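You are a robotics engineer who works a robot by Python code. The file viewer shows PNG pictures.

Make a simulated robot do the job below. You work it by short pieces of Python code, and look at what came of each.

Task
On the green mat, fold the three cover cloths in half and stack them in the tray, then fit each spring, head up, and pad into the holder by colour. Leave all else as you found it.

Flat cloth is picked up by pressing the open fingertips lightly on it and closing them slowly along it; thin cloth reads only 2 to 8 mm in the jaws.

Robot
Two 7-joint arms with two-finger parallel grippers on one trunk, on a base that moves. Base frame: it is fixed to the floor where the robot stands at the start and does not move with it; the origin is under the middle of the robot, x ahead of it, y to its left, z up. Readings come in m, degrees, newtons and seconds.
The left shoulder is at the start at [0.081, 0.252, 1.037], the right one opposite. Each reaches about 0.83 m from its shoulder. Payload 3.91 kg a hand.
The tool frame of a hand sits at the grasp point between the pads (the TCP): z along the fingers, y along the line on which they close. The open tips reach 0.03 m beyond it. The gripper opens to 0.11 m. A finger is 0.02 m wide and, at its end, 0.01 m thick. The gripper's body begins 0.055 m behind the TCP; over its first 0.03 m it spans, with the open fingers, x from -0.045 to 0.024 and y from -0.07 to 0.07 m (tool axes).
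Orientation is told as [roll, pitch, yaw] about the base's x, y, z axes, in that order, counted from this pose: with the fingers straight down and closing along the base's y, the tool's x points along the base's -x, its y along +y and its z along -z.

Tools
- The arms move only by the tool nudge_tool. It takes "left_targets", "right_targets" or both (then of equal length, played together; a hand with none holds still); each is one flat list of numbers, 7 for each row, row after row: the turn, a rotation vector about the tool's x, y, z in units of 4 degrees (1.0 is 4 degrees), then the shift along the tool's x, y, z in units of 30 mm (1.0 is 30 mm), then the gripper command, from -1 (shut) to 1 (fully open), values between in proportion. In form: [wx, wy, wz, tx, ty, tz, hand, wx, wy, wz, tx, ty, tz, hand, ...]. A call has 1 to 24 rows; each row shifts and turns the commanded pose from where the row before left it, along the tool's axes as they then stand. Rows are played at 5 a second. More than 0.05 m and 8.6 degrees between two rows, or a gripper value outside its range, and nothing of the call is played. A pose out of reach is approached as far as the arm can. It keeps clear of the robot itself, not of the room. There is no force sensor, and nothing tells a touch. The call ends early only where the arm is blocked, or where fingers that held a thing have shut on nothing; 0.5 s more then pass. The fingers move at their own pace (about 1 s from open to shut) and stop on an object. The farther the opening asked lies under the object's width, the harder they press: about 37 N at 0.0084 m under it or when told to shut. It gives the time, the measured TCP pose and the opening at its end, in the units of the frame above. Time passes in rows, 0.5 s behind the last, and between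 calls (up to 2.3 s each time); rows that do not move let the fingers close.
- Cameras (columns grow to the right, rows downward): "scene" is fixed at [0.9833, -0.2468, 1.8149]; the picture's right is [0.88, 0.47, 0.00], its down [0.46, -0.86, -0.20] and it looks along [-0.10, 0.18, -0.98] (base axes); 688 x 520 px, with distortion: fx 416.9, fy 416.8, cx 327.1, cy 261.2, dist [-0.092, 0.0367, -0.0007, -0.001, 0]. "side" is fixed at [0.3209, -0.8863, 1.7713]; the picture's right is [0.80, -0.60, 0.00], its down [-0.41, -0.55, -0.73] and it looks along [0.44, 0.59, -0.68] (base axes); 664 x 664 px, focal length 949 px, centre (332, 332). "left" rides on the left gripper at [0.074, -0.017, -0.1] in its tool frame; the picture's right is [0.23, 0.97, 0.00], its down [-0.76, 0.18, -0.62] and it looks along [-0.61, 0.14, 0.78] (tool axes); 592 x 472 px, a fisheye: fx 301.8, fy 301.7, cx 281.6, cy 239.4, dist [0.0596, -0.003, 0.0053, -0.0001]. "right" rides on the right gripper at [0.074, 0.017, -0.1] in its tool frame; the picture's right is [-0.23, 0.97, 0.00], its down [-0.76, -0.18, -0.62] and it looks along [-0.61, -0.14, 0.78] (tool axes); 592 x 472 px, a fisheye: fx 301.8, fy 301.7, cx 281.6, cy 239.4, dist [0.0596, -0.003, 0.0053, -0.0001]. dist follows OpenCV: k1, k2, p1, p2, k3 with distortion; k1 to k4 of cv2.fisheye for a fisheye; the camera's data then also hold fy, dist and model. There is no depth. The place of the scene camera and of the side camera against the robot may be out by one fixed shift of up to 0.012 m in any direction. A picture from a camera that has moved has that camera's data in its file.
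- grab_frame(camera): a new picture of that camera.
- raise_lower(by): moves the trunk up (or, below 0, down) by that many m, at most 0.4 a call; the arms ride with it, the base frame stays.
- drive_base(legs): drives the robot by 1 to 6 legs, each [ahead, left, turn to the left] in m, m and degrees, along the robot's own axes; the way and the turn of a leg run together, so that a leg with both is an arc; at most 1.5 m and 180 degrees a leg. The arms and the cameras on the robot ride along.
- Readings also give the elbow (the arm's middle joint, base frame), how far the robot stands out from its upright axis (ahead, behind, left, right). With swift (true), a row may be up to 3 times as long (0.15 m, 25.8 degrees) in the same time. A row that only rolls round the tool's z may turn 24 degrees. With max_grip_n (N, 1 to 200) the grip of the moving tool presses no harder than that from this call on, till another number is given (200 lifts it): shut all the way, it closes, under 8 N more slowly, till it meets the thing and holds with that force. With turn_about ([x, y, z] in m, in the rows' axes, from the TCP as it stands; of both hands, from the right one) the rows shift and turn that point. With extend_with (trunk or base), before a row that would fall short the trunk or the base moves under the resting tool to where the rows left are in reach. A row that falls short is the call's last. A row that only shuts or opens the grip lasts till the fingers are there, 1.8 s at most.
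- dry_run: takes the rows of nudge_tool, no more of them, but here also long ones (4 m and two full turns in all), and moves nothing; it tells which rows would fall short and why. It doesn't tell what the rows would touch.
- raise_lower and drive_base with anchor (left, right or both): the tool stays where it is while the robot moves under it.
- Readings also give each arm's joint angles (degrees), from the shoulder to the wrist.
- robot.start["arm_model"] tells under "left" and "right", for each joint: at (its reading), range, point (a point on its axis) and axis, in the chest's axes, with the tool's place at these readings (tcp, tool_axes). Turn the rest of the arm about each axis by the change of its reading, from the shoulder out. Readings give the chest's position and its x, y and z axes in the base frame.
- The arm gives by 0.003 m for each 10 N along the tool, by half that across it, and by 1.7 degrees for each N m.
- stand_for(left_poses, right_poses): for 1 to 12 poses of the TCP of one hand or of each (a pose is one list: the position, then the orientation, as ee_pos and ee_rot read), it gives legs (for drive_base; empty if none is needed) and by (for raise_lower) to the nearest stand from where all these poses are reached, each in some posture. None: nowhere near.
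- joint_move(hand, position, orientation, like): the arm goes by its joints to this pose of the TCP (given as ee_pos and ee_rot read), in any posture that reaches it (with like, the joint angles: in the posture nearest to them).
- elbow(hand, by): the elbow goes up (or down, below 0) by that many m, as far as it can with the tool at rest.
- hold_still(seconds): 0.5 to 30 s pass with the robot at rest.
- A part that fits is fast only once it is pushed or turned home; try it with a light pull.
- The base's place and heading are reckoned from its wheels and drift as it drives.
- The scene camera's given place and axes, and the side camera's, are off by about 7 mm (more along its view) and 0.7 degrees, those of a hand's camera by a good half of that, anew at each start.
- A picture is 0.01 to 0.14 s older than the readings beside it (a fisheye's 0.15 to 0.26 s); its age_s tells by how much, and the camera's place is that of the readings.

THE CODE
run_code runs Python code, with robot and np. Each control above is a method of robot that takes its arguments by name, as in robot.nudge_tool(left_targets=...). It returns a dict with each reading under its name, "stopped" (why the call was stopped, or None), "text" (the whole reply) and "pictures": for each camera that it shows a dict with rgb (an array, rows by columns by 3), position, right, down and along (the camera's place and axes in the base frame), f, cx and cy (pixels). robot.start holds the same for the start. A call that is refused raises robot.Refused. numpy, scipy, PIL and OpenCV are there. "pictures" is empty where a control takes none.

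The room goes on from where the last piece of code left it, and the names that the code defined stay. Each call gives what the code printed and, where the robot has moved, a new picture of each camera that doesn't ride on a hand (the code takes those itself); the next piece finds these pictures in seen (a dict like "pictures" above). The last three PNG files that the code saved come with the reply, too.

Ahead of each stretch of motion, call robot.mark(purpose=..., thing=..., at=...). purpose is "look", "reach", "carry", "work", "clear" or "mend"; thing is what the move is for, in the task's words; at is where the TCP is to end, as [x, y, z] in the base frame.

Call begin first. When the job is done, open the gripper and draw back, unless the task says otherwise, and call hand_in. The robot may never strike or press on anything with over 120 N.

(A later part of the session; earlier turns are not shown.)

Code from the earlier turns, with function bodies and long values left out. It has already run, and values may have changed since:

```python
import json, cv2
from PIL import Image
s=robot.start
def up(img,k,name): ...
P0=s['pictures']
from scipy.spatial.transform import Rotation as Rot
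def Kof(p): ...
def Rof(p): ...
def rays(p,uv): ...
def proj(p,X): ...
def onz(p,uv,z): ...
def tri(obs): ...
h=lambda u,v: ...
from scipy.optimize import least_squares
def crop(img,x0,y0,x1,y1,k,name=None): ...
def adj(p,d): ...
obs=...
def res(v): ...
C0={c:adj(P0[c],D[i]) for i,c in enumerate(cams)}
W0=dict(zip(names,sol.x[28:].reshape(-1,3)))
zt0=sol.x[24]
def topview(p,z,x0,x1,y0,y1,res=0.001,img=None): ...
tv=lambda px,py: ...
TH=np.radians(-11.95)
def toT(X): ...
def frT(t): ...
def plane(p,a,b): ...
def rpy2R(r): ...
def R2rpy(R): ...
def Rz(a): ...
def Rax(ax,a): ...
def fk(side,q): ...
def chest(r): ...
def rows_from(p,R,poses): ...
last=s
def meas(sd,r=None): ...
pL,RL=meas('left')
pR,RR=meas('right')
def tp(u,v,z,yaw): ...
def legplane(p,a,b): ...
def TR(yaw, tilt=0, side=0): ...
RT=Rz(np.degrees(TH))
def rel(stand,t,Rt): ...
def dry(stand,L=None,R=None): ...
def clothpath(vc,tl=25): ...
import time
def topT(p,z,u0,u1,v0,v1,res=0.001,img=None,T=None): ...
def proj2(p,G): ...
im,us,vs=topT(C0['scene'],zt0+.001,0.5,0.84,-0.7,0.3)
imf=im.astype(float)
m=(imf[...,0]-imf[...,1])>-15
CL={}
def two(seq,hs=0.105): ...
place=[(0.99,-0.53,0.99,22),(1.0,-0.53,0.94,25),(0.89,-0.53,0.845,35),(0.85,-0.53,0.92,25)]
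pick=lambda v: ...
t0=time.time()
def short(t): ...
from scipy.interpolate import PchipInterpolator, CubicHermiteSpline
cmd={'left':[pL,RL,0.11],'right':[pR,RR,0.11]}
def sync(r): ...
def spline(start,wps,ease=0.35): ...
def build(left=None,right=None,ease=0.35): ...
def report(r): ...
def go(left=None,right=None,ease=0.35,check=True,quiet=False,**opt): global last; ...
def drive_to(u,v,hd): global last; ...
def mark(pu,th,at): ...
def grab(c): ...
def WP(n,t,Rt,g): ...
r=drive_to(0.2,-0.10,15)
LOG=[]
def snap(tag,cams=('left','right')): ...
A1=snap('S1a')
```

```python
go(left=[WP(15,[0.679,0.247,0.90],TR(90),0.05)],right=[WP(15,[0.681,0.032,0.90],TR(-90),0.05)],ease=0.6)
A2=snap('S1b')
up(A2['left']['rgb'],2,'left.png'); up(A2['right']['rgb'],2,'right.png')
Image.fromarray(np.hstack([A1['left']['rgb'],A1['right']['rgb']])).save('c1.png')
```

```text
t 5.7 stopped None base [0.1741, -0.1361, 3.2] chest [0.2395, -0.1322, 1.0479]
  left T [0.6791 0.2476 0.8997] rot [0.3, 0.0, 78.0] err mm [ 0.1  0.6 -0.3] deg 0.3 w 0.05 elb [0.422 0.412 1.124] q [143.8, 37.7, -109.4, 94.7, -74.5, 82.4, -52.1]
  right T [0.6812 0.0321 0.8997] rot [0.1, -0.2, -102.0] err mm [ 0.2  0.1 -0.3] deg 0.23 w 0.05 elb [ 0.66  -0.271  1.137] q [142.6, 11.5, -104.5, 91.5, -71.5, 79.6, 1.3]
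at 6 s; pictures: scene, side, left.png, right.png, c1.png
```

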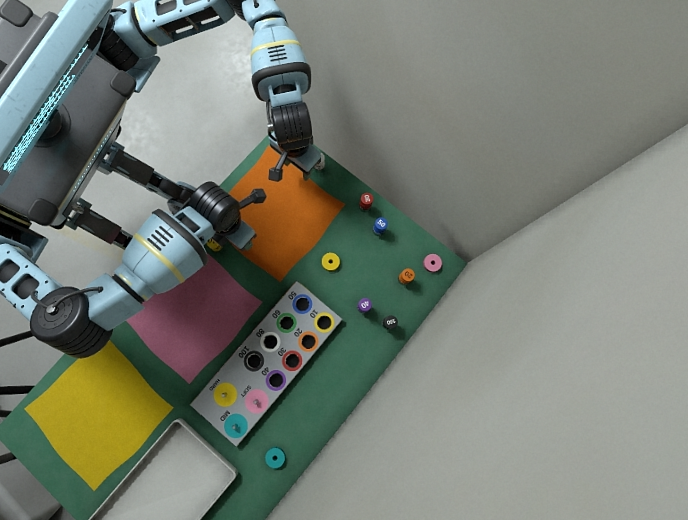

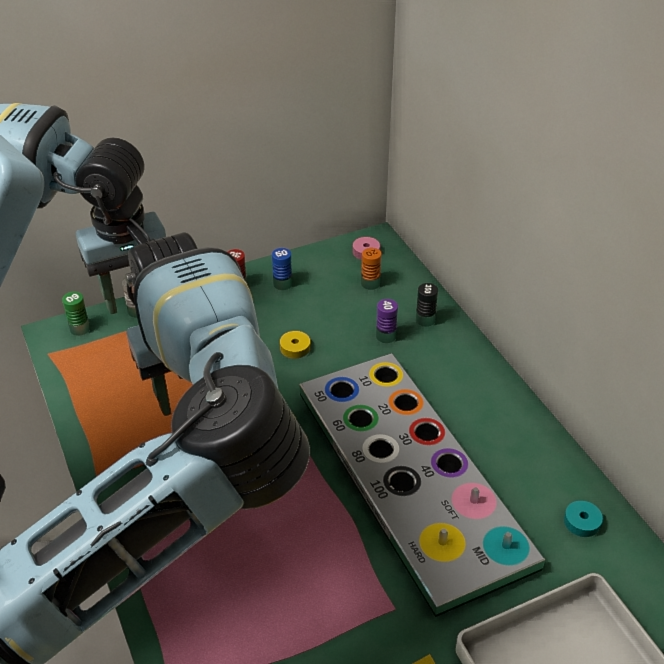

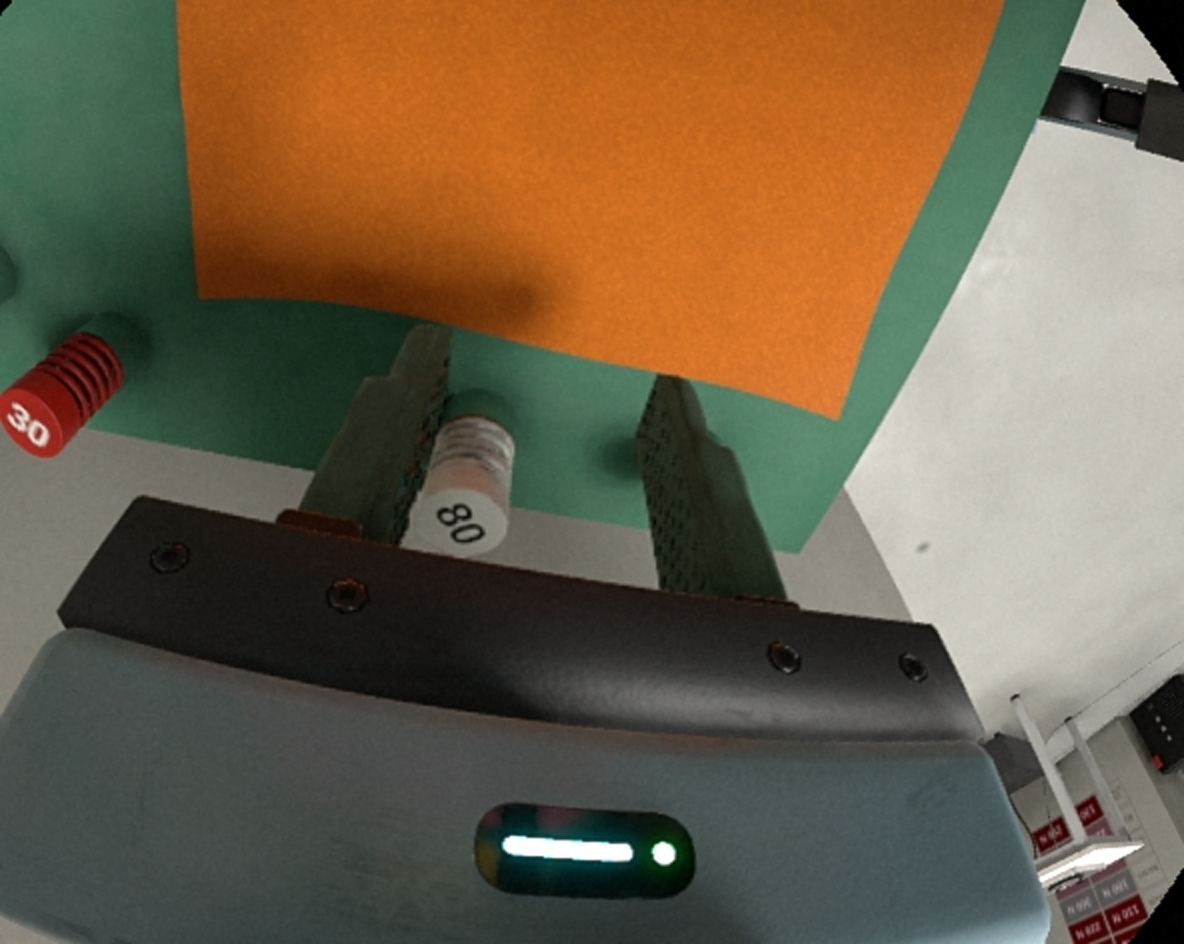

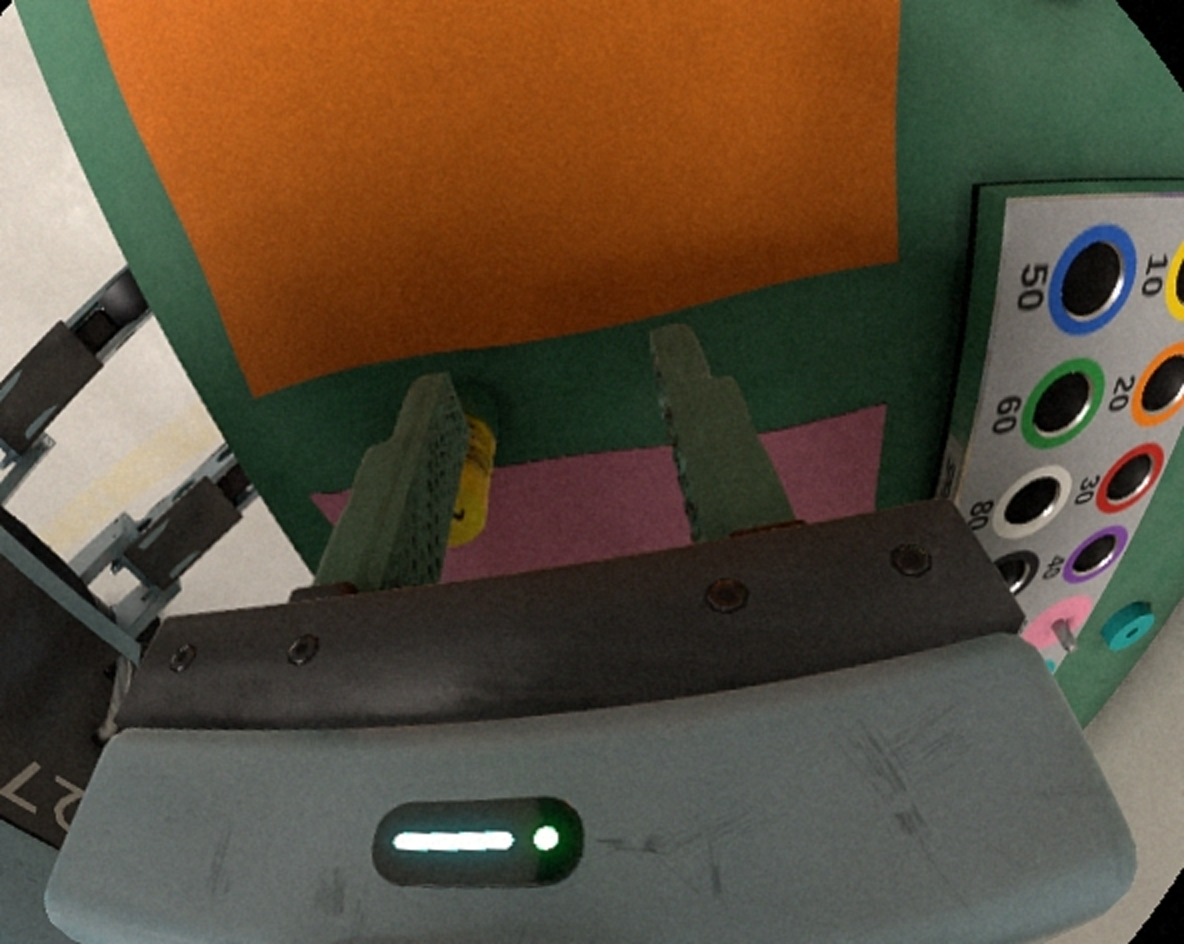

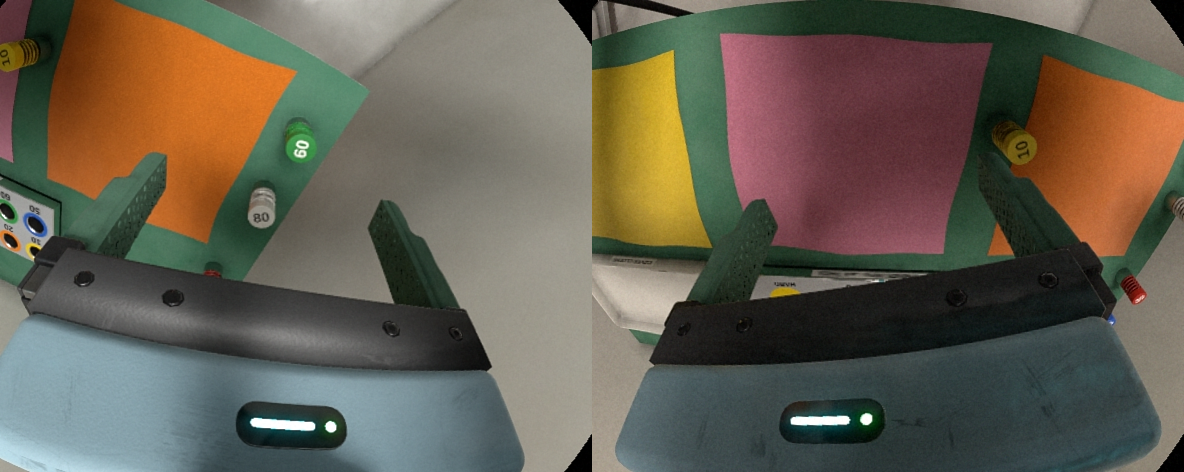

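```python
def toolcam(p,r,sd):
    t,R=meas(sd,r); q=dict(p); q['position']=R.T@(p['position']-t)
    for k in('right','down','along'): q[k]=R.T@p[k]
    return q
TC={sd:toolcam(A2[sd],A2[sd]['read'],sd) for sd in('left','right')}
for sd in TC: print(sd,[TC[sd][k].round(4) for k in('position','right','down','along')], [toolcam(P0[sd],s,sd)[k].round(4) for k in('position','right','down','along')])
tiles=[]
for sd in('left','right'):
    row=[]
    for p,w in((A1[sd],0.11),(A2[sd],0.05)):
        for sg in(-1,1):
            G=np.array([[0.01,sg*w/2,0.03],[-0.01,sg*w/2,0.03],[0.01,sg*(w/2+0.01),0.03],[0.01,sg*w/2,0.0]]); uv=proj(TC[sd],G)
            c=uv[0].round().astype(int); x0,y0=c[0]-25,c[1]-15
            t=crop((255*(p['rgb']/255.)**0.7).astype(np.uint8),x0,y0,x0+50,y0+60,7).copy()
            for q in uv: cv2.circle(t,(int((q[0]-x0+.5)*7),int((q[1]-y0+.5)*7)),3,(255,0,0),-1)
            cv2.putText(t,f'{x0},{y0}',(5,20),0,0.7,(255,255,255),2); row.append(t)
    tiles.append(np.hstack(row))
Image.fromarray(np.vstack(tiles)).save('c1.png')
up(A1['left']['rgb'],2,'left.png'); up(A1['right']['rgb'],2,'right.png')
```

```text
left [array([ 0.0736, -0.0162, -0.1001]), array([2.283e-01, 9.736e-01, 8.000e-04]), array([-0.7621,  0.1792, -0.6223]), array([-0.606 ,  0.1415,  0.7829])] [array([ 0.0749, -0.0168, -0.1002]), array([2.273e-01, 9.738e-01, 3.000e-04]), array([-0.7613,  0.178 , -0.6235]), array([-0.6073,  0.1415,  0.7817])]
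right [array([ 0.0736,  0.0167, -0.1001]), array([-2.258e-01,  9.741e-01,  4.000e-04]), array([-0.7618, -0.1763, -0.6235]), array([-0.6074, -0.1411,  0.7818])] [array([ 0.0745,  0.0171, -0.1002]), array([-2.267e-01,  9.739e-01,  1.000e-04]), array([-0.7614, -0.1772, -0.6237]), array([-0.6074, -0.1414,  0.7816])]
at 6 s; pictures: c1.png, left.png, right.png
```

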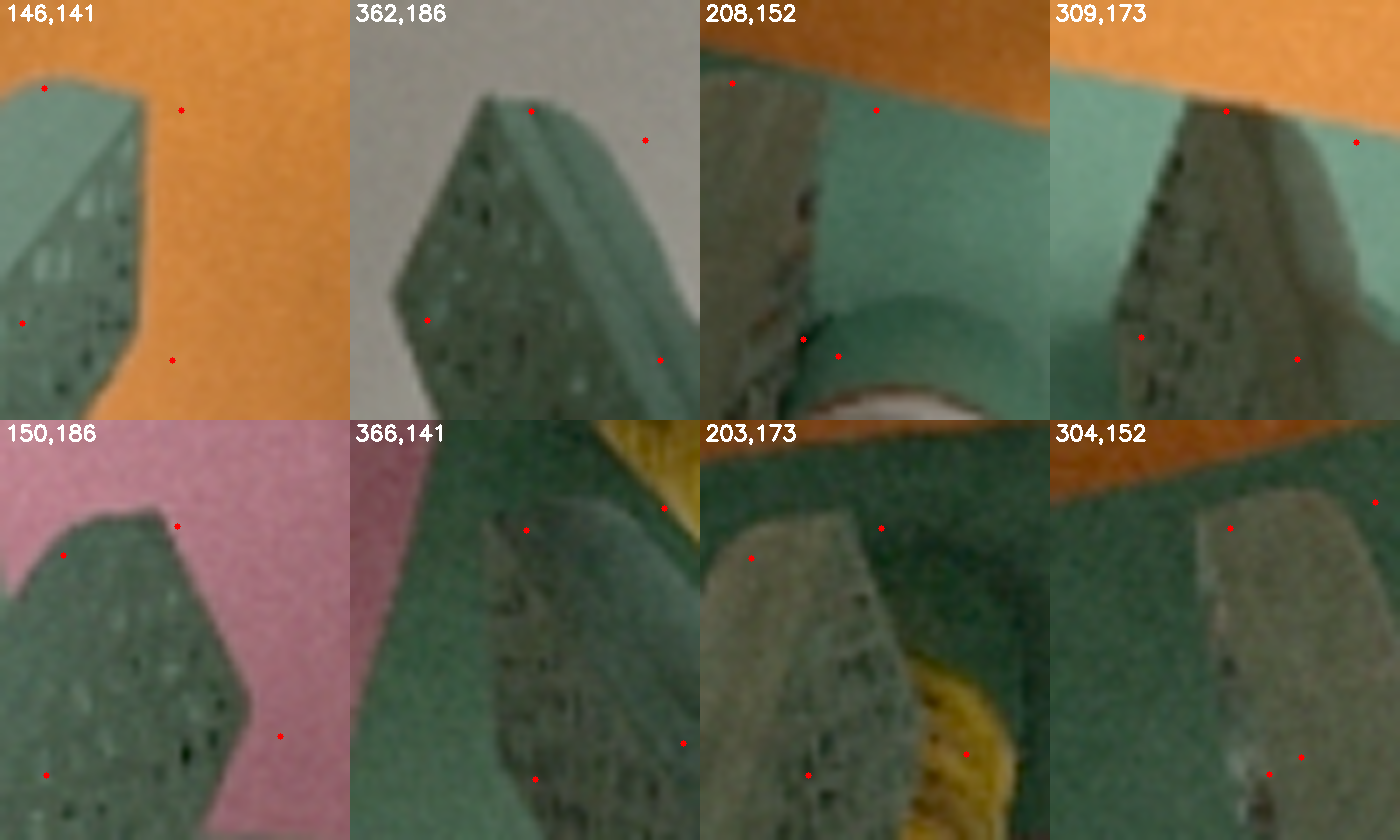

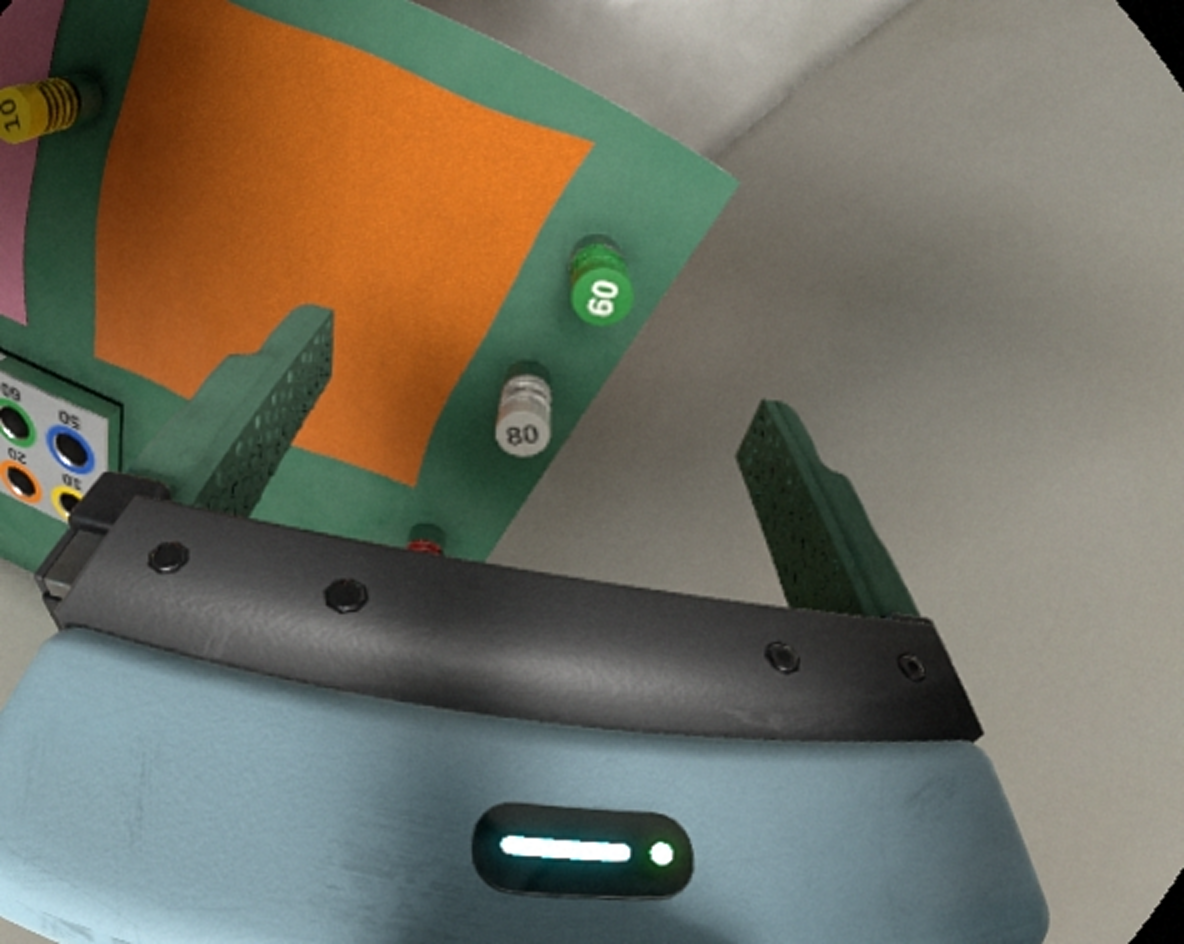

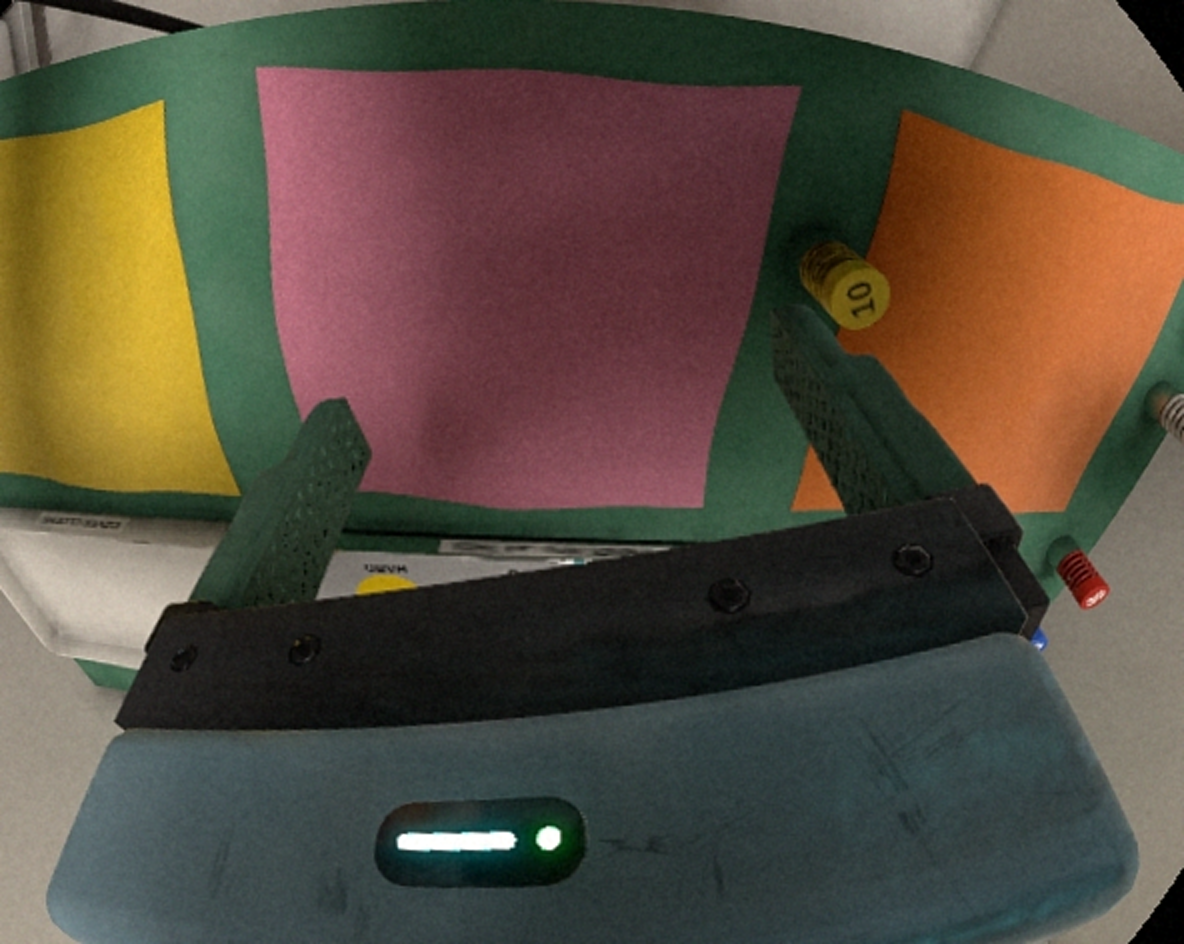

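```python
# finger corner observations: (side, sign y, width, sign x, pixel)
f7=lambda x0,y0,x,y,cx,cy:(x0+(x-cx)/7-.5,y0+(y-cy)/7-.5)
FO=[('left',-1,.11,1,f7(146,141,146,98,0,0)),('left',-1,.11,-1,f7(146,141,139,335,0,0)),
('left',1,.11,1,f7(362,186,487,94,350,0)),('left',1,.11,-1,f7(362,186,391,297,350,0)),
('left',-1,.05,1,f7(208,152,831,92,700,0)),('left',1,.05,1,f7(309,173,1189,97,1050,0)),('left',1,.05,-1,f7(309,173,1112,310,1050,0)),
('right',-1,.11,1,f7(150,186,160,508,0,420)),('right',-1,.11,-1,f7(150,186,252,708,0,420)),
('right',1,.11,1,f7(366,141,485,514,350,420)),('right',1,.11,-1,f7(366,141,495,755,350,420)),
('right',-1,.05,1,f7(203,173,848,510,700,420)),('right',-1,.05,-1,f7(203,173,926,722,700,420)),('right',1,.05,1,f7(304,152,1196,510,1050,420))]
NOM={}
for sd,sg in(('left',1),('right',-1)):
    al=np.array([-0.6072,0.1414*sg,0.7818]);al/=np.linalg.norm(al); rt=np.array([0.2268*sg,0.9739,0]); rt-=al*(rt@al); rt/=np.linalg.norm(rt)
    q={k:v for k,v in P0[sd].items() if k!='rgb'}; q.update(position=np.array([0.0742,-0.017*sg,-0.1]),right=rt,down=np.cross(al,rt),along=al); NOM[sd]=q
PICS={'scene0':dict(p=P0['scene'],cam='scene',st=0),'side0':dict(p=P0['side'],cam='side',st=0),
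'L0':dict(p=P0['left'],cam='left',st=0),'R0':dict(p=P0['right'],cam='right',st=0),
'L1':dict(p=A1['left'],cam='left',st=1),'R1':dict(p=A1['right'],cam='right',st=1),'L2':dict(p=A2['left'],cam='left',st=1),'R2':dict(p=A2['right'],cam='right',st=1)}
OBS=[({'scene':'scene0','side':'side0','left':'L0','right':'R0'}[c],k,uv) for c,k,uv in obs]
def addobs(pic,dd,k=2):
    for n,uv in dd.items(): OBS.append((pic,n,h(*uv) if k==2 else uv))
addobs('L1',{'or_NL':(595,143),'or_FL':(416,487),'or_FR':(94,357),'pk_FL':(27,325),'matNL':(740,182),'h_blue':(70,449),'h_or':(19,482),'s_green':(603,297),'s_white':(523,433)})
addobs('R1',{'ye_NL':(164,99),'pk_NR':(256,67),'pk_NL':(802,86),'pk_FL':(703,507),'or_NR':(903,110),'or_FR':(791,511),'or_FL':(1066,511),'s_yel':(860,298),'s_red':(1095,596)})
addobs('L2',{'or_FL':(198,298),'or_NL':(840,419),'matNL':(800,553),'s_white':(461,522),'s_red':(28,428)})
addobs('R2',{'or_NR':(253,398),'or_FR':(898,262),'pk_NL':(310,493),'pk_FL':(886,404),'h_blue':(1093,279),'h_green':(1063,402),'h_white':(1033,502),'h_red':(1130,478),'h_pur':(1096,554),'d_teal':(1132,633)})
def toolpose(p,sd):
    R=Rof(p)@Rof(NOM[sd]).T; return p['position']-R@NOM[sd]['position'],R
def standT(b,c):
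    # reckoned -> world: turn about c by b[2], shift b[:2]
    R=Rz(np.degrees(b[2])); return R,c-R@c+np.array([b[0],b[1],0])
STC={1:np.array([0.174,-0.136,0])}
def place_cam(q,t,R):
    o=dict(q); o['position']=t+R@q['position']
    for k in('right','down','along'): o[k]=R@q[k]
    return o
ZK={'or_':(0,0.001),'pk_':(0,0.001),'ye_':(0,0.001),'mat':(0,0.0),'h_':(1,0),'p_':(1,0),'s_':(2,0),'d_':(3,0)}
def BA(verbose=True):
    global SOL
    nm=sorted({o[1] for o in OBS}); hp=[k for k,v in PICS.items() if v['cam'] in('left','right')]; sts=sorted(STC)
    sizes=dict(fix=12,sh=3,hand=12,arm=6,a=1,z=4,st=3*len(sts),pic=6*len(hp),X=3*len(nm)); idx={};o=0
    for k,n in sizes.items(): idx[k]=slice(o,o+n); o+=n
    v0=np.zeros(o); v0[idx['a']]=0.009; v0[idx['z']]=[0.7955,0.023,0.061,0.012]
    v0[idx['X']]=np.array([W0[n] for n in nm]).ravel()
    by={k:([nm.index(n) for pk,n,uv in OBS if pk==k],np.array([uv for pk,n,uv in OBS if pk==k])) for k in PICS}
    TP={k:toolpose(PICS[k]['p'],PICS[k]['cam']) for k in hp}
    def model(v):
        F=v[idx['fix']].reshape(2,6);H=v[idx['hand']].reshape(2,6);A=v[idx['arm']].reshape(2,3);S=v[idx['st']].reshape(-1,3);E=v[idx['pic']].reshape(-1,6)
        HC={sd:adj(NOM[sd],H[i]) for i,sd in enumerate(('left','right'))}; C={};TW={}
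        for k,d in PICS.items():
            if d['cam'] in('scene','side'): C[k]=adj(d['p'],F[0 if d['cam']=='scene' else 1]); continue
            t,R=TP[k]; e=E[hp.index(k)]; t=t+e[:3]+A[0 if d['cam']=='left' else 1]; R=Rot.from_rotvec(e[3:]).as_matrix()@R
            if d['st']: Q,b=standT(S[sts.index(d['st'])],STC[d['st']]); t=Q@t+b;R=Q@R
            C[k]=place_cam(HC[d['cam']],t,R); TW[k]=(t,R)
        return C,HC,TW,F,H,A,S,E
    def res(v):
        C,HC,TW,F,H,A,S,E=model(v); X=v[idx['X']].reshape(-1,3); r=[]
        for k,(ii,uv) in by.items():
            if len(ii): r.append(((proj2(C[k],X[ii])-uv)/(0.4 if PICS[k]['cam'] in('scene','side') else 0.5)).ravel())
        a=v[idx['a']][0]
        for sd in HC:
            G=np.array([[sx*a,sy*w/2,0.03] for s_,sy,w,sx,uv in FO if s_==sd]); uv=np.array([uv for s_,sy,w,sx,uv in FO if s_==sd]); r.append(((proj(HC[sd],G)-uv)/0.7).ravel())
        sh=v[idx['sh']]; z=v[idx['z']]
        r+=[((F[:,:3]-sh)/0.005).ravel(),(F[:,3:]/np.radians(.45)).ravel(),sh/0.005,(H[:,:3]/0.0025).ravel(),(H[:,3:]/np.radians(.25)).ravel(),(A/0.002).ravel(),(S/[0.01,0.01,0.01]).ravel(),(E[:,:3]/0.0012).ravel(),(E[:,3:]/np.radians(.25)).ravel()]
        zz=[]
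        for i,n in enumerate(nm):
            for pre,(j,off) in ZK.items():
                if n.startswith(pre): zz.append((X[i,2]-z[0]-off-(z[j] if j else 0))/0.0004)
        r.append(np.array(zz)); return np.concatenate(r)
    so=least_squares(res,v0,x_scale=0.01,loss='soft_l1',f_scale=2.0); v=so.x; C,HC,TW,F,H,A,S,E=model(v)
    SOL=dict(C=C,HC=HC,TW=TW,F=F,H=H,A=A,S=dict(zip(sts,S)),z=v[idx['z']],W=dict(zip(nm,v[idx['X']].reshape(-1,3))),TP=TP); W0.update(SOL['W'])
    if verbose:
        print('cost',round(so.cost,1),'n',len(so.fun),'z',SOL['z'].round(4),'a',v[idx['a']].round(4)); f=lambda D:np.c_[D[:,:3]*1000,np.degrees(D[:,3:])].round(2)
        print('fix',f(F),'\nhand',f(H),'\narm',(A*1000).round(1),'\nst',np.c_[S[:,:2]*1000,np.degrees(S[:,2])].round(2))
        for k in hp:
            ii,uv=by[k]; e=proj2(C[k],v[idx['X']].reshape(-1,3)[ii])-uv
            print(k,'true-told mm',(toT(TW[k][0]-TP[k][0])*1000).round(1),'rot',(Rot.from_matrix(TW[k][1]@TP[k][1].T).as_rotvec(degrees=True)).round(2),'tip h',round(TW[k][0][2]-0.03-SOL['z'][0],4),'rms',np.sqrt((e**2).mean()).round(2))
BA()
for n in ('or_NL','or_FL','or_FR','or_NR','s_yel','s_white','s_green'): print(n,toT(SOL['W'][n]).round(4))
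```

```text
cost 58.5 n 359 z [0.7981 0.0224 0.0611 0.013 ] a [0.0095]
fix [[ -3.45   5.7   -5.37   0.2    0.26  -0.38]
 [  4.53   3.85 -15.55   0.22  -0.05  -0.29]] 
hand [[-1.33  2.87 -1.28 -0.26  0.19 -0.24]
 [-1.42  1.95 -2.19  0.03 -0.16 -0.13]] 
arm [[-1.8  1.1 -1. ]
 [ 1.8 -1.7  2.1]] 
st [[-0.16 -1.99  0.22]]
L0 true-told mm [-1.9  0.8 -1.6] rot [0.01 0.1  0.11] tip h 0.2028 rms 0.27
R0 true-told mm [ 2.  -1.5  2.8] rot [-0.06 -0.11 -0.1 ] tip h 0.1714 rms 0.4
L1 true-told mm [-3.8  0.2 -1. ] rot [-0.01  0.31  0.43] tip h 0.2033 rms 0.24
R1 true-told mm [ 2.  -2.1  2.5] rot [-0.02 -0.1   0.06] tip h 0.171 rms 0.39
L2 true-told mm [-3.2  0.7 -0.8] rot [ 0.17  0.16 -0.  ] tip h 0.0707 rms 0.28
R2 true-told mm [ 3.3 -1.1  1.6] rot [ 0.07 -0.2   0.34] tip h 0.0734 rms 0.27
or_NL [0.5451 0.2738 0.7994]
or_FL [0.8061 0.2764 0.7992]
or_FR [0.8115 0.0171 0.7994]
or_NR [0.5504 0.0156 0.7996]
s_yel [ 0.6347 -0.015   0.8593]
s_white [0.69   0.3091 0.8592]
s_green [0.6009 0.307  0.8595]
at 6 s; pictures: none, as the robot has not moved
```

```python
ZT=SOL['z'][0]
def midline(cam,vc,img=None):
    im,us,vs=topT(cam,ZT+.001,0.5,0.84,vc-0.17,vc+0.17,res=0.0005,img=img)
    imf=cv2.GaussianBlur(im.astype(float),(0,0),1.5); q=(imf[...,0]-imf[...,1])/(imf[...,0]+imf[...,1]+1); m=q>-0.1
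    n,lab=cv2.connectedComponents(m.astype(np.uint8)); mm=lab==lab[np.argmin(abs(us-0.72)),np.argmin(abs(vs-vc))]
    row=mm[np.argmin(abs(us-0.682))]; vl,vr=vs[row].max(),vs[row].min(); out=[]
    for v in(vl-0.025,vr+0.025):
        col=mm[:,np.argmin(abs(vs-v))]; out.append([(us[col].min()+us[col].max())/2,v,us[col].max()-us[col].min()])
    return np.array(out)
MID={nm:midline(SOL['C']['scene0'],vc) for nm,vc in(('orange',0.145),('pink',-0.178),('yellow',-0.5))}
for k in MID: print(k,MID[k].round(4))
def edges(cam,v):
    us=np.arange(0.52,0.84,0.0002); uv=proj2(cam,frT(np.c_[us,np.full(len(us),v),np.full(len(us),ZT+.001)])).astype(np.float32)
    c=cv2.remap(cam['rgb'],uv[None,:,0],uv[None,:,1],cv2.INTER_LINEAR)[0].astype(float); m=(c[:,0]-c[:,1])/(c[:,0]+c[:,1]+1)>0.02
    return us[m].min().round(4),us[m].max().round(4)
for k,v in(('L2',0.249),('R2',0.032)):
    c=dict(SOL['C'][k]); c['rgb']=PICS[k]['p']['rgb']; e=edges(c,v); print(k,e,np.mean(e))
OFF={'left':toT(SOL['TW']['L2'][0]-SOL['TP']['L2'][0]),'right':toT(SOL['TW']['R2'][0]-SOL['TP']['R2'][0])}
tl=np.r_[MID['orange'][0,:2],ZT+0.03]-OFF['left']; tr=np.r_[MID['orange'][1,:2],ZT+0.03]-OFF['right']; print(tl,tr)
mark('reach','orange cover cloth',frT(tl))
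go(left=[WP(5,tl+[0,0,0.008],TR(90),0.05),WP(3,tl+[0,0,-0.0015],TR(90),0.05)],right=[WP(5,tr+[0,0,0.008],TR(-90),0.05),WP(3,tr+[0,0,-0.0015],TR(-90),0.05)])
A3=snap('S1c'); up(A3['left']['rgb'],2,'left.png'); up(A3['right']['rgb'],2,'right.png')
```

```text
orange [[0.6775 0.25   0.264 ]
 [0.6798 0.033  0.2655]]
pink [[ 0.6815 -0.069   0.263 ]
 [ 0.676  -0.287   0.265 ]]
yellow [[ 0.6858 -0.3895  0.2605]
 [ 0.6718 -0.6065  0.2635]]
L2 (np.float64(0.5498), np.float64(0.8072)) 0.6785
R2 (np.float64(0.52), np.float64(0.8112)) 0.6656
[0.68071431 0.24925304 0.82894889] [0.67644973 0.03406735 0.82647779]
t 7.5 stopped None base [0.1741, -0.136, 3.2] chest [0.238, -0.1325, 1.0493]
  left T [0.6804 0.2486 0.8322] rot [-0.3, -0.1, 78.0] err mm [-0.3 -0.7  4.8] deg 0.32 w 0.05 elb [0.43  0.414 1.095] q [137.6, 37.3, -112.6, 95.1, -80.1, 75.1, -51.0]
  right T [0.6765 0.0341 0.8292] rot [0.0, 0.0, -101.9] err mm [0.  0.  4.2] deg 0.05 w 0.05 elb [ 0.667 -0.263  1.1  ] q [136.0, 10.3, -108.5, 92.5, -78.0, 73.6, 3.6]
at 8 s; pictures: scene, side, left.png, right.png
```

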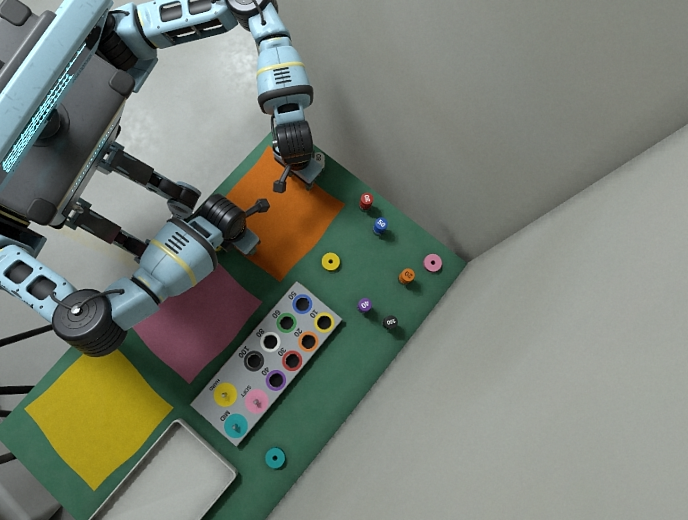

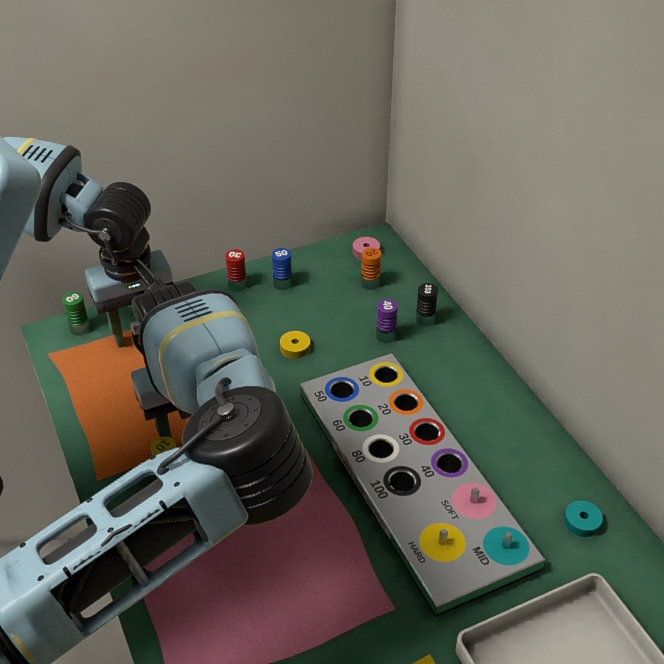

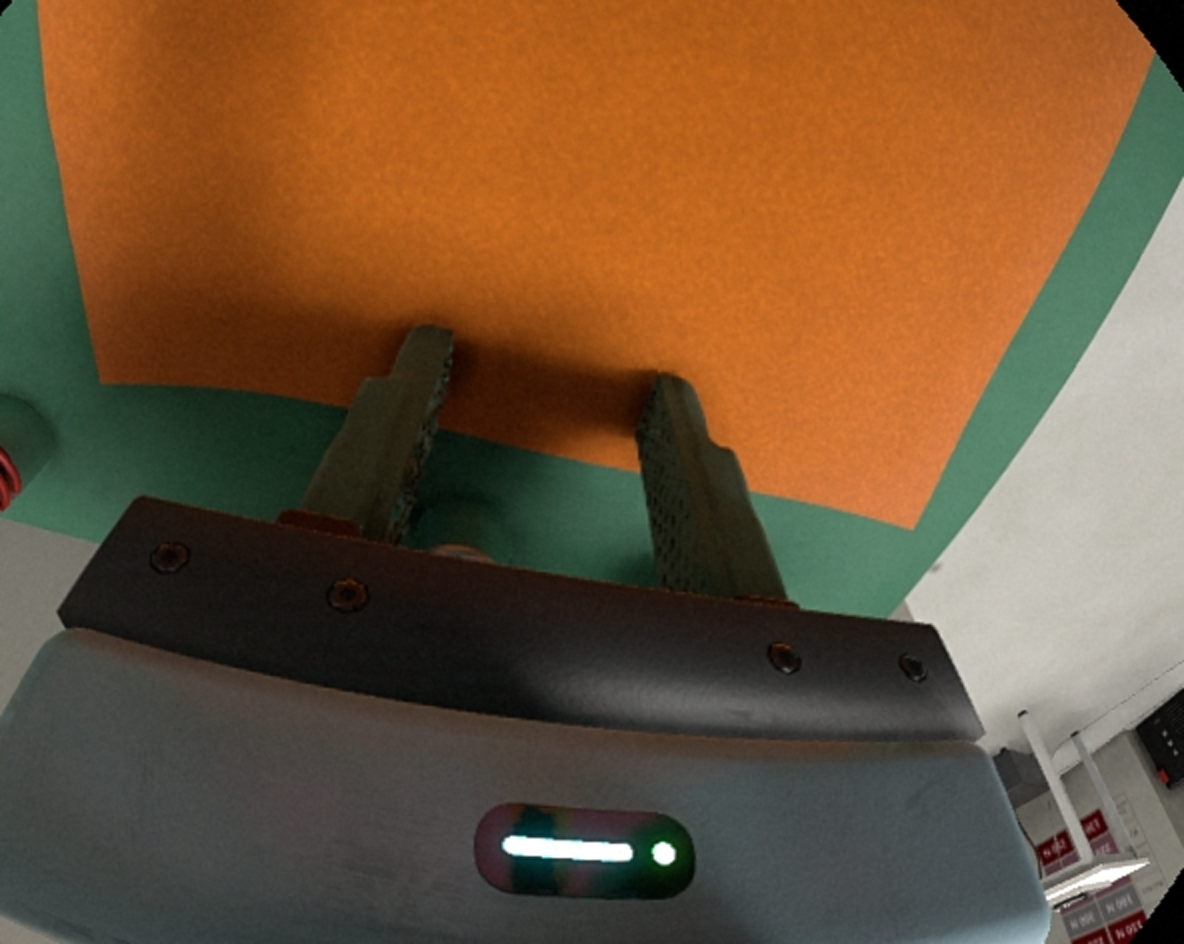

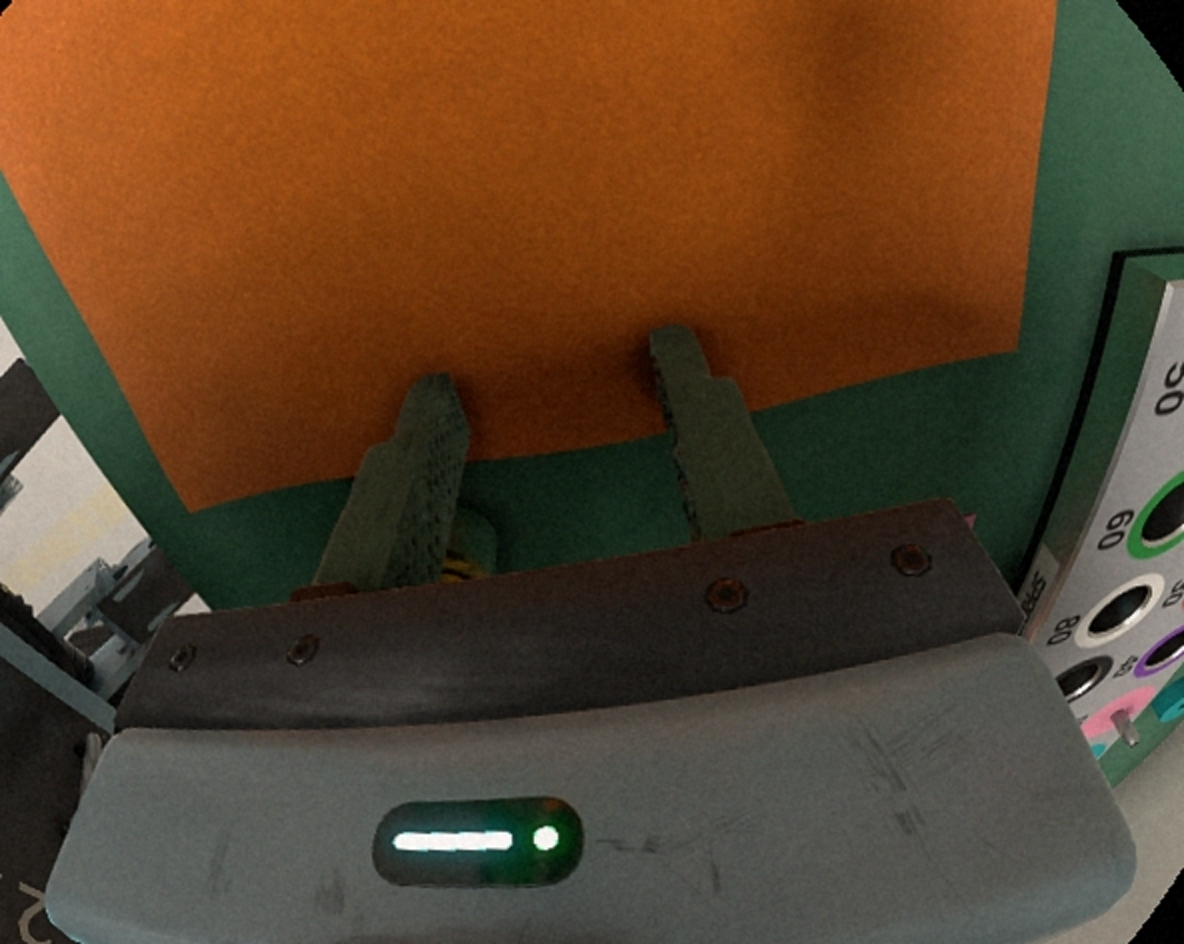

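```python
def closing(tl,tr,w0=0.05):
    L=[];R=[]
    for g in list(np.linspace(w0,0.014,9)[1:])+[0.007,0,0]:
        L.append(WP(1,tl,TR(90),g));R.append(WP(1,tr,TR(-90),g))
    return L,R
mark('work','orange cover cloth',frT(tl))
L,R=closing(tl+[0,0,0.0003],tr+[0,0,-0.0002])
go(left=L,right=R)
A4=snap('S1d'); up(A4['left']['rgb'],2,'left.png'); up(A4['right']['rgb'],2,'right.png')
```

```text
t 15.4 stopped None base [0.1741, -0.1361, 3.2] chest [0.2382, -0.1325, 1.0491]
  left T [0.6799 0.2486 0.8322] rot [0.0, -0.2, 77.9] err mm [-0.8 -0.7  3. ] deg 0.25 w 0.0069 elb [0.431 0.413 1.094] q [137.6, 37.2, -112.5, 95.1, -80.0, 75.5, -51.0]
  right T [0.6763 0.0346 0.8291] rot [0.2, 0.1, -101.7] err mm [-0.2  0.5  2.8] deg 0.34 w 0.0023 elb [ 0.668 -0.263  1.1  ] q [136.0, 10.3, -108.5, 92.6, -78.2, 73.6, 3.7]
at 15 s; pictures: scene, side, left.png, right.png
```

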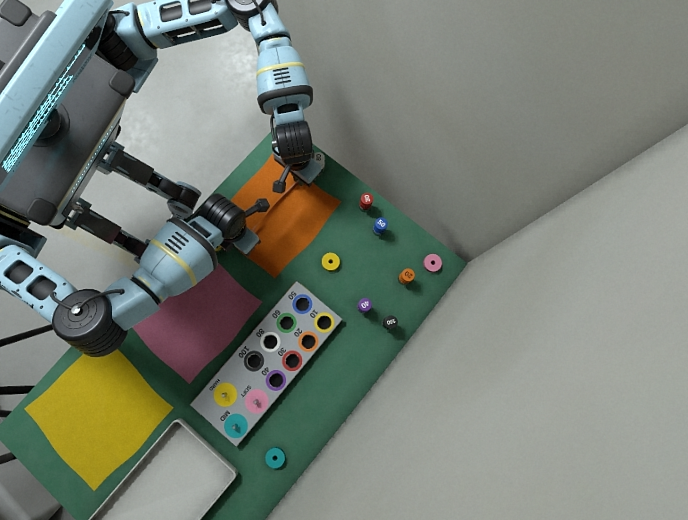

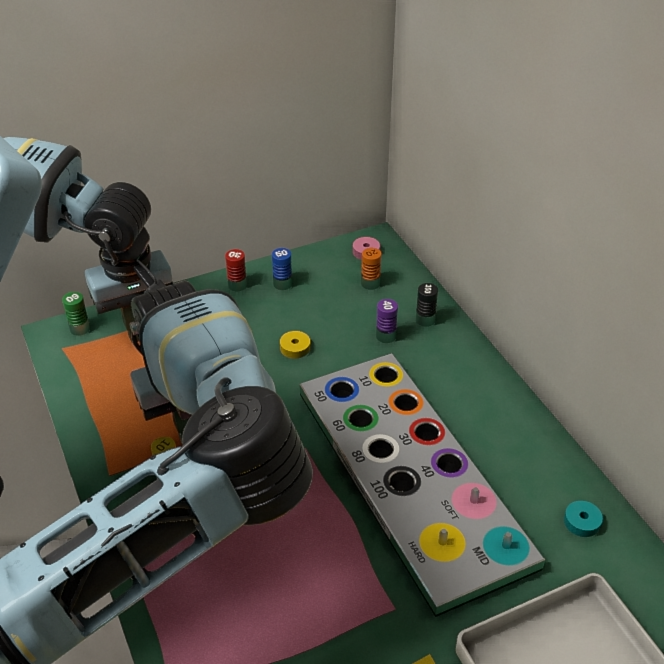

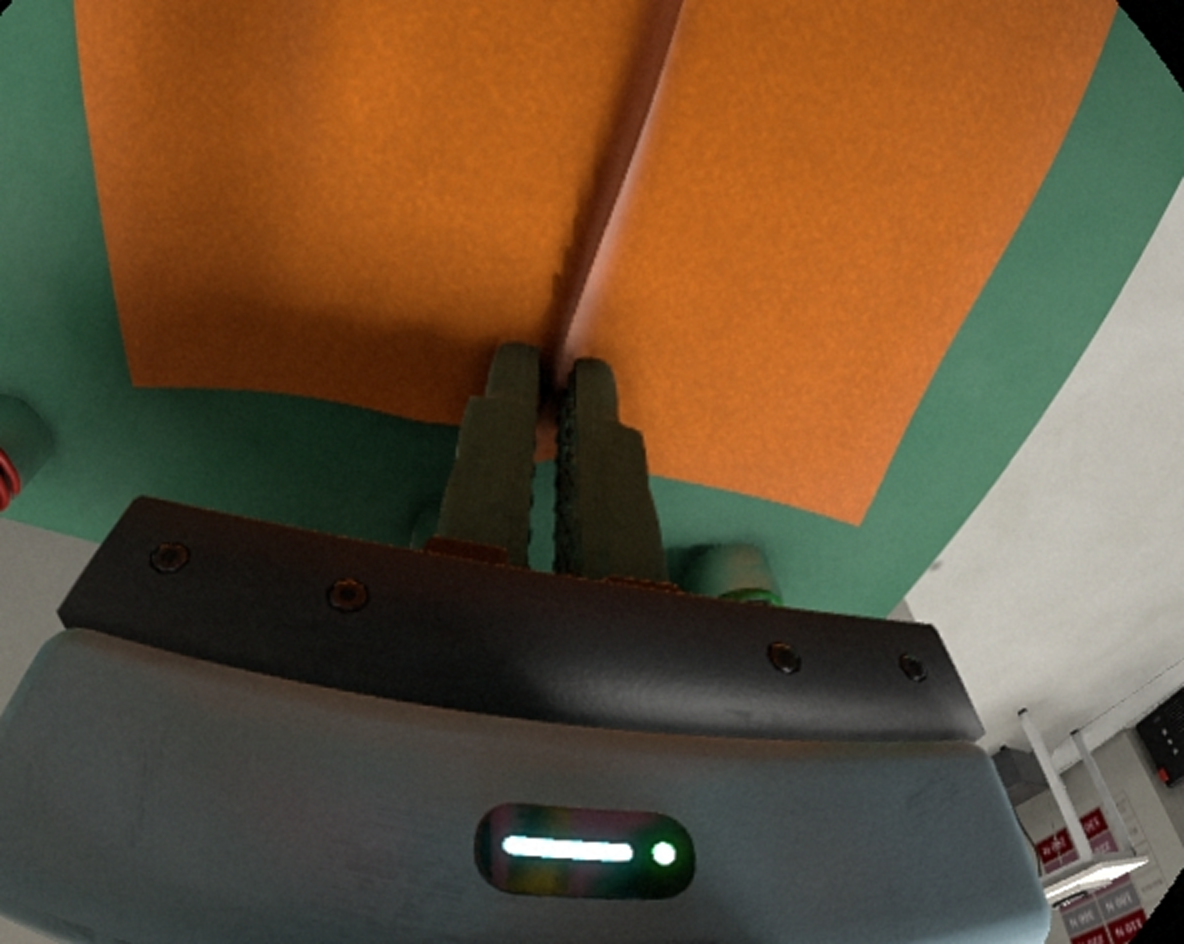

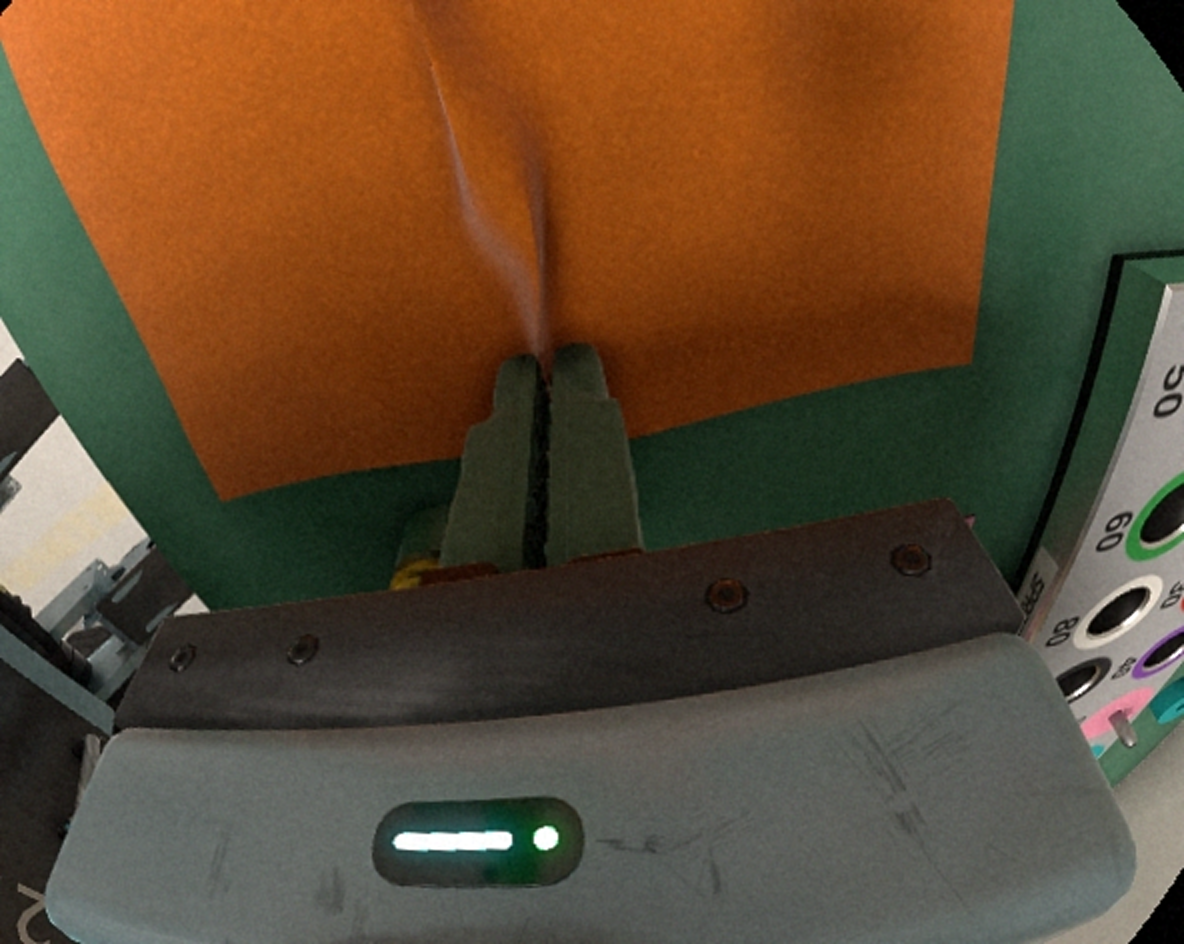

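```python
def hcam(p,off=None):
    # calibrated hand camera in the told (reckoned) frame
    sd=p['cam']; t,R=toolpose(p,sd); q=place_cam(SOL['HC'][sd],t,R); q['rgb']=p['rgb']; q['t']=t;q['R']=R; return q
for sd,uv,uv0 in(('left',[(133,387),(860,525)],[(101,383),(914,529)]),('right',[(973,364),(222,500)],[(1018,351),(190,513)])):
    for A,u_ in((A3,uv0),(A4,uv)):
        c=hcam(A[sd]); X=onz(c,[h(*a) for a in u_],c['t'][2]-0.031); print(sd,(toT(X-c['t'])*1000).round(1).tolist())
mark('work','orange cover cloth',frT([*tl[:2],1.04]))
go(left=[WP(4,[*tl[:2],0.86],TR(90),0),WP(10,[*tl[:2],1.04],TR(90),0)],right=[WP(4,[*tr[:2],0.857],TR(-90),0),WP(10,[*tr[:2],1.037],TR(-90),0)],ease=0.2)
A5=snap('S1e'); up(A5['left']['rgb'],2,'left.png'); up(A5['right']['rgb'],2,'right.png')
```

```text
left [[129.7, 25.4, -31.0], [-128.9, 22.7, -31.0]]
left [[117.3, 24.4, -31.0], [-108.0, 26.0, -31.0]]
right [[130.8, -14.6, -31.0], [-129.7, -17.6, -31.0]]
right [[115.8, -16.5, -31.0], [-113.0, -15.2, -31.0]]
t 18.9 stopped None base [0.1741, -0.1361, 3.2] chest [0.2394, -0.1323, 1.0483]
  left T [0.6802 0.2487 1.0403] rot [-0.3, 0.0, 78.0] err mm [-0.5 -0.5  0.3] deg 0.3 w 0.0021 elb [0.41  0.393 1.182] q [155.0, 34.6, -104.0, 85.0, -65.2, 96.5, -56.7]
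  right T [0.6758 0.0339 1.0369] rot [0.2, -0.1, -101.7] err mm [-0.6 -0.2 -0.1] deg 0.34 w 0.0023 elb [ 0.635 -0.271  1.194] q [152.2, 10.2, -95.3, 82.8, -62.3, 93.7, -2.9]
at 19 s; pictures: scene, side, left.png, right.png
```

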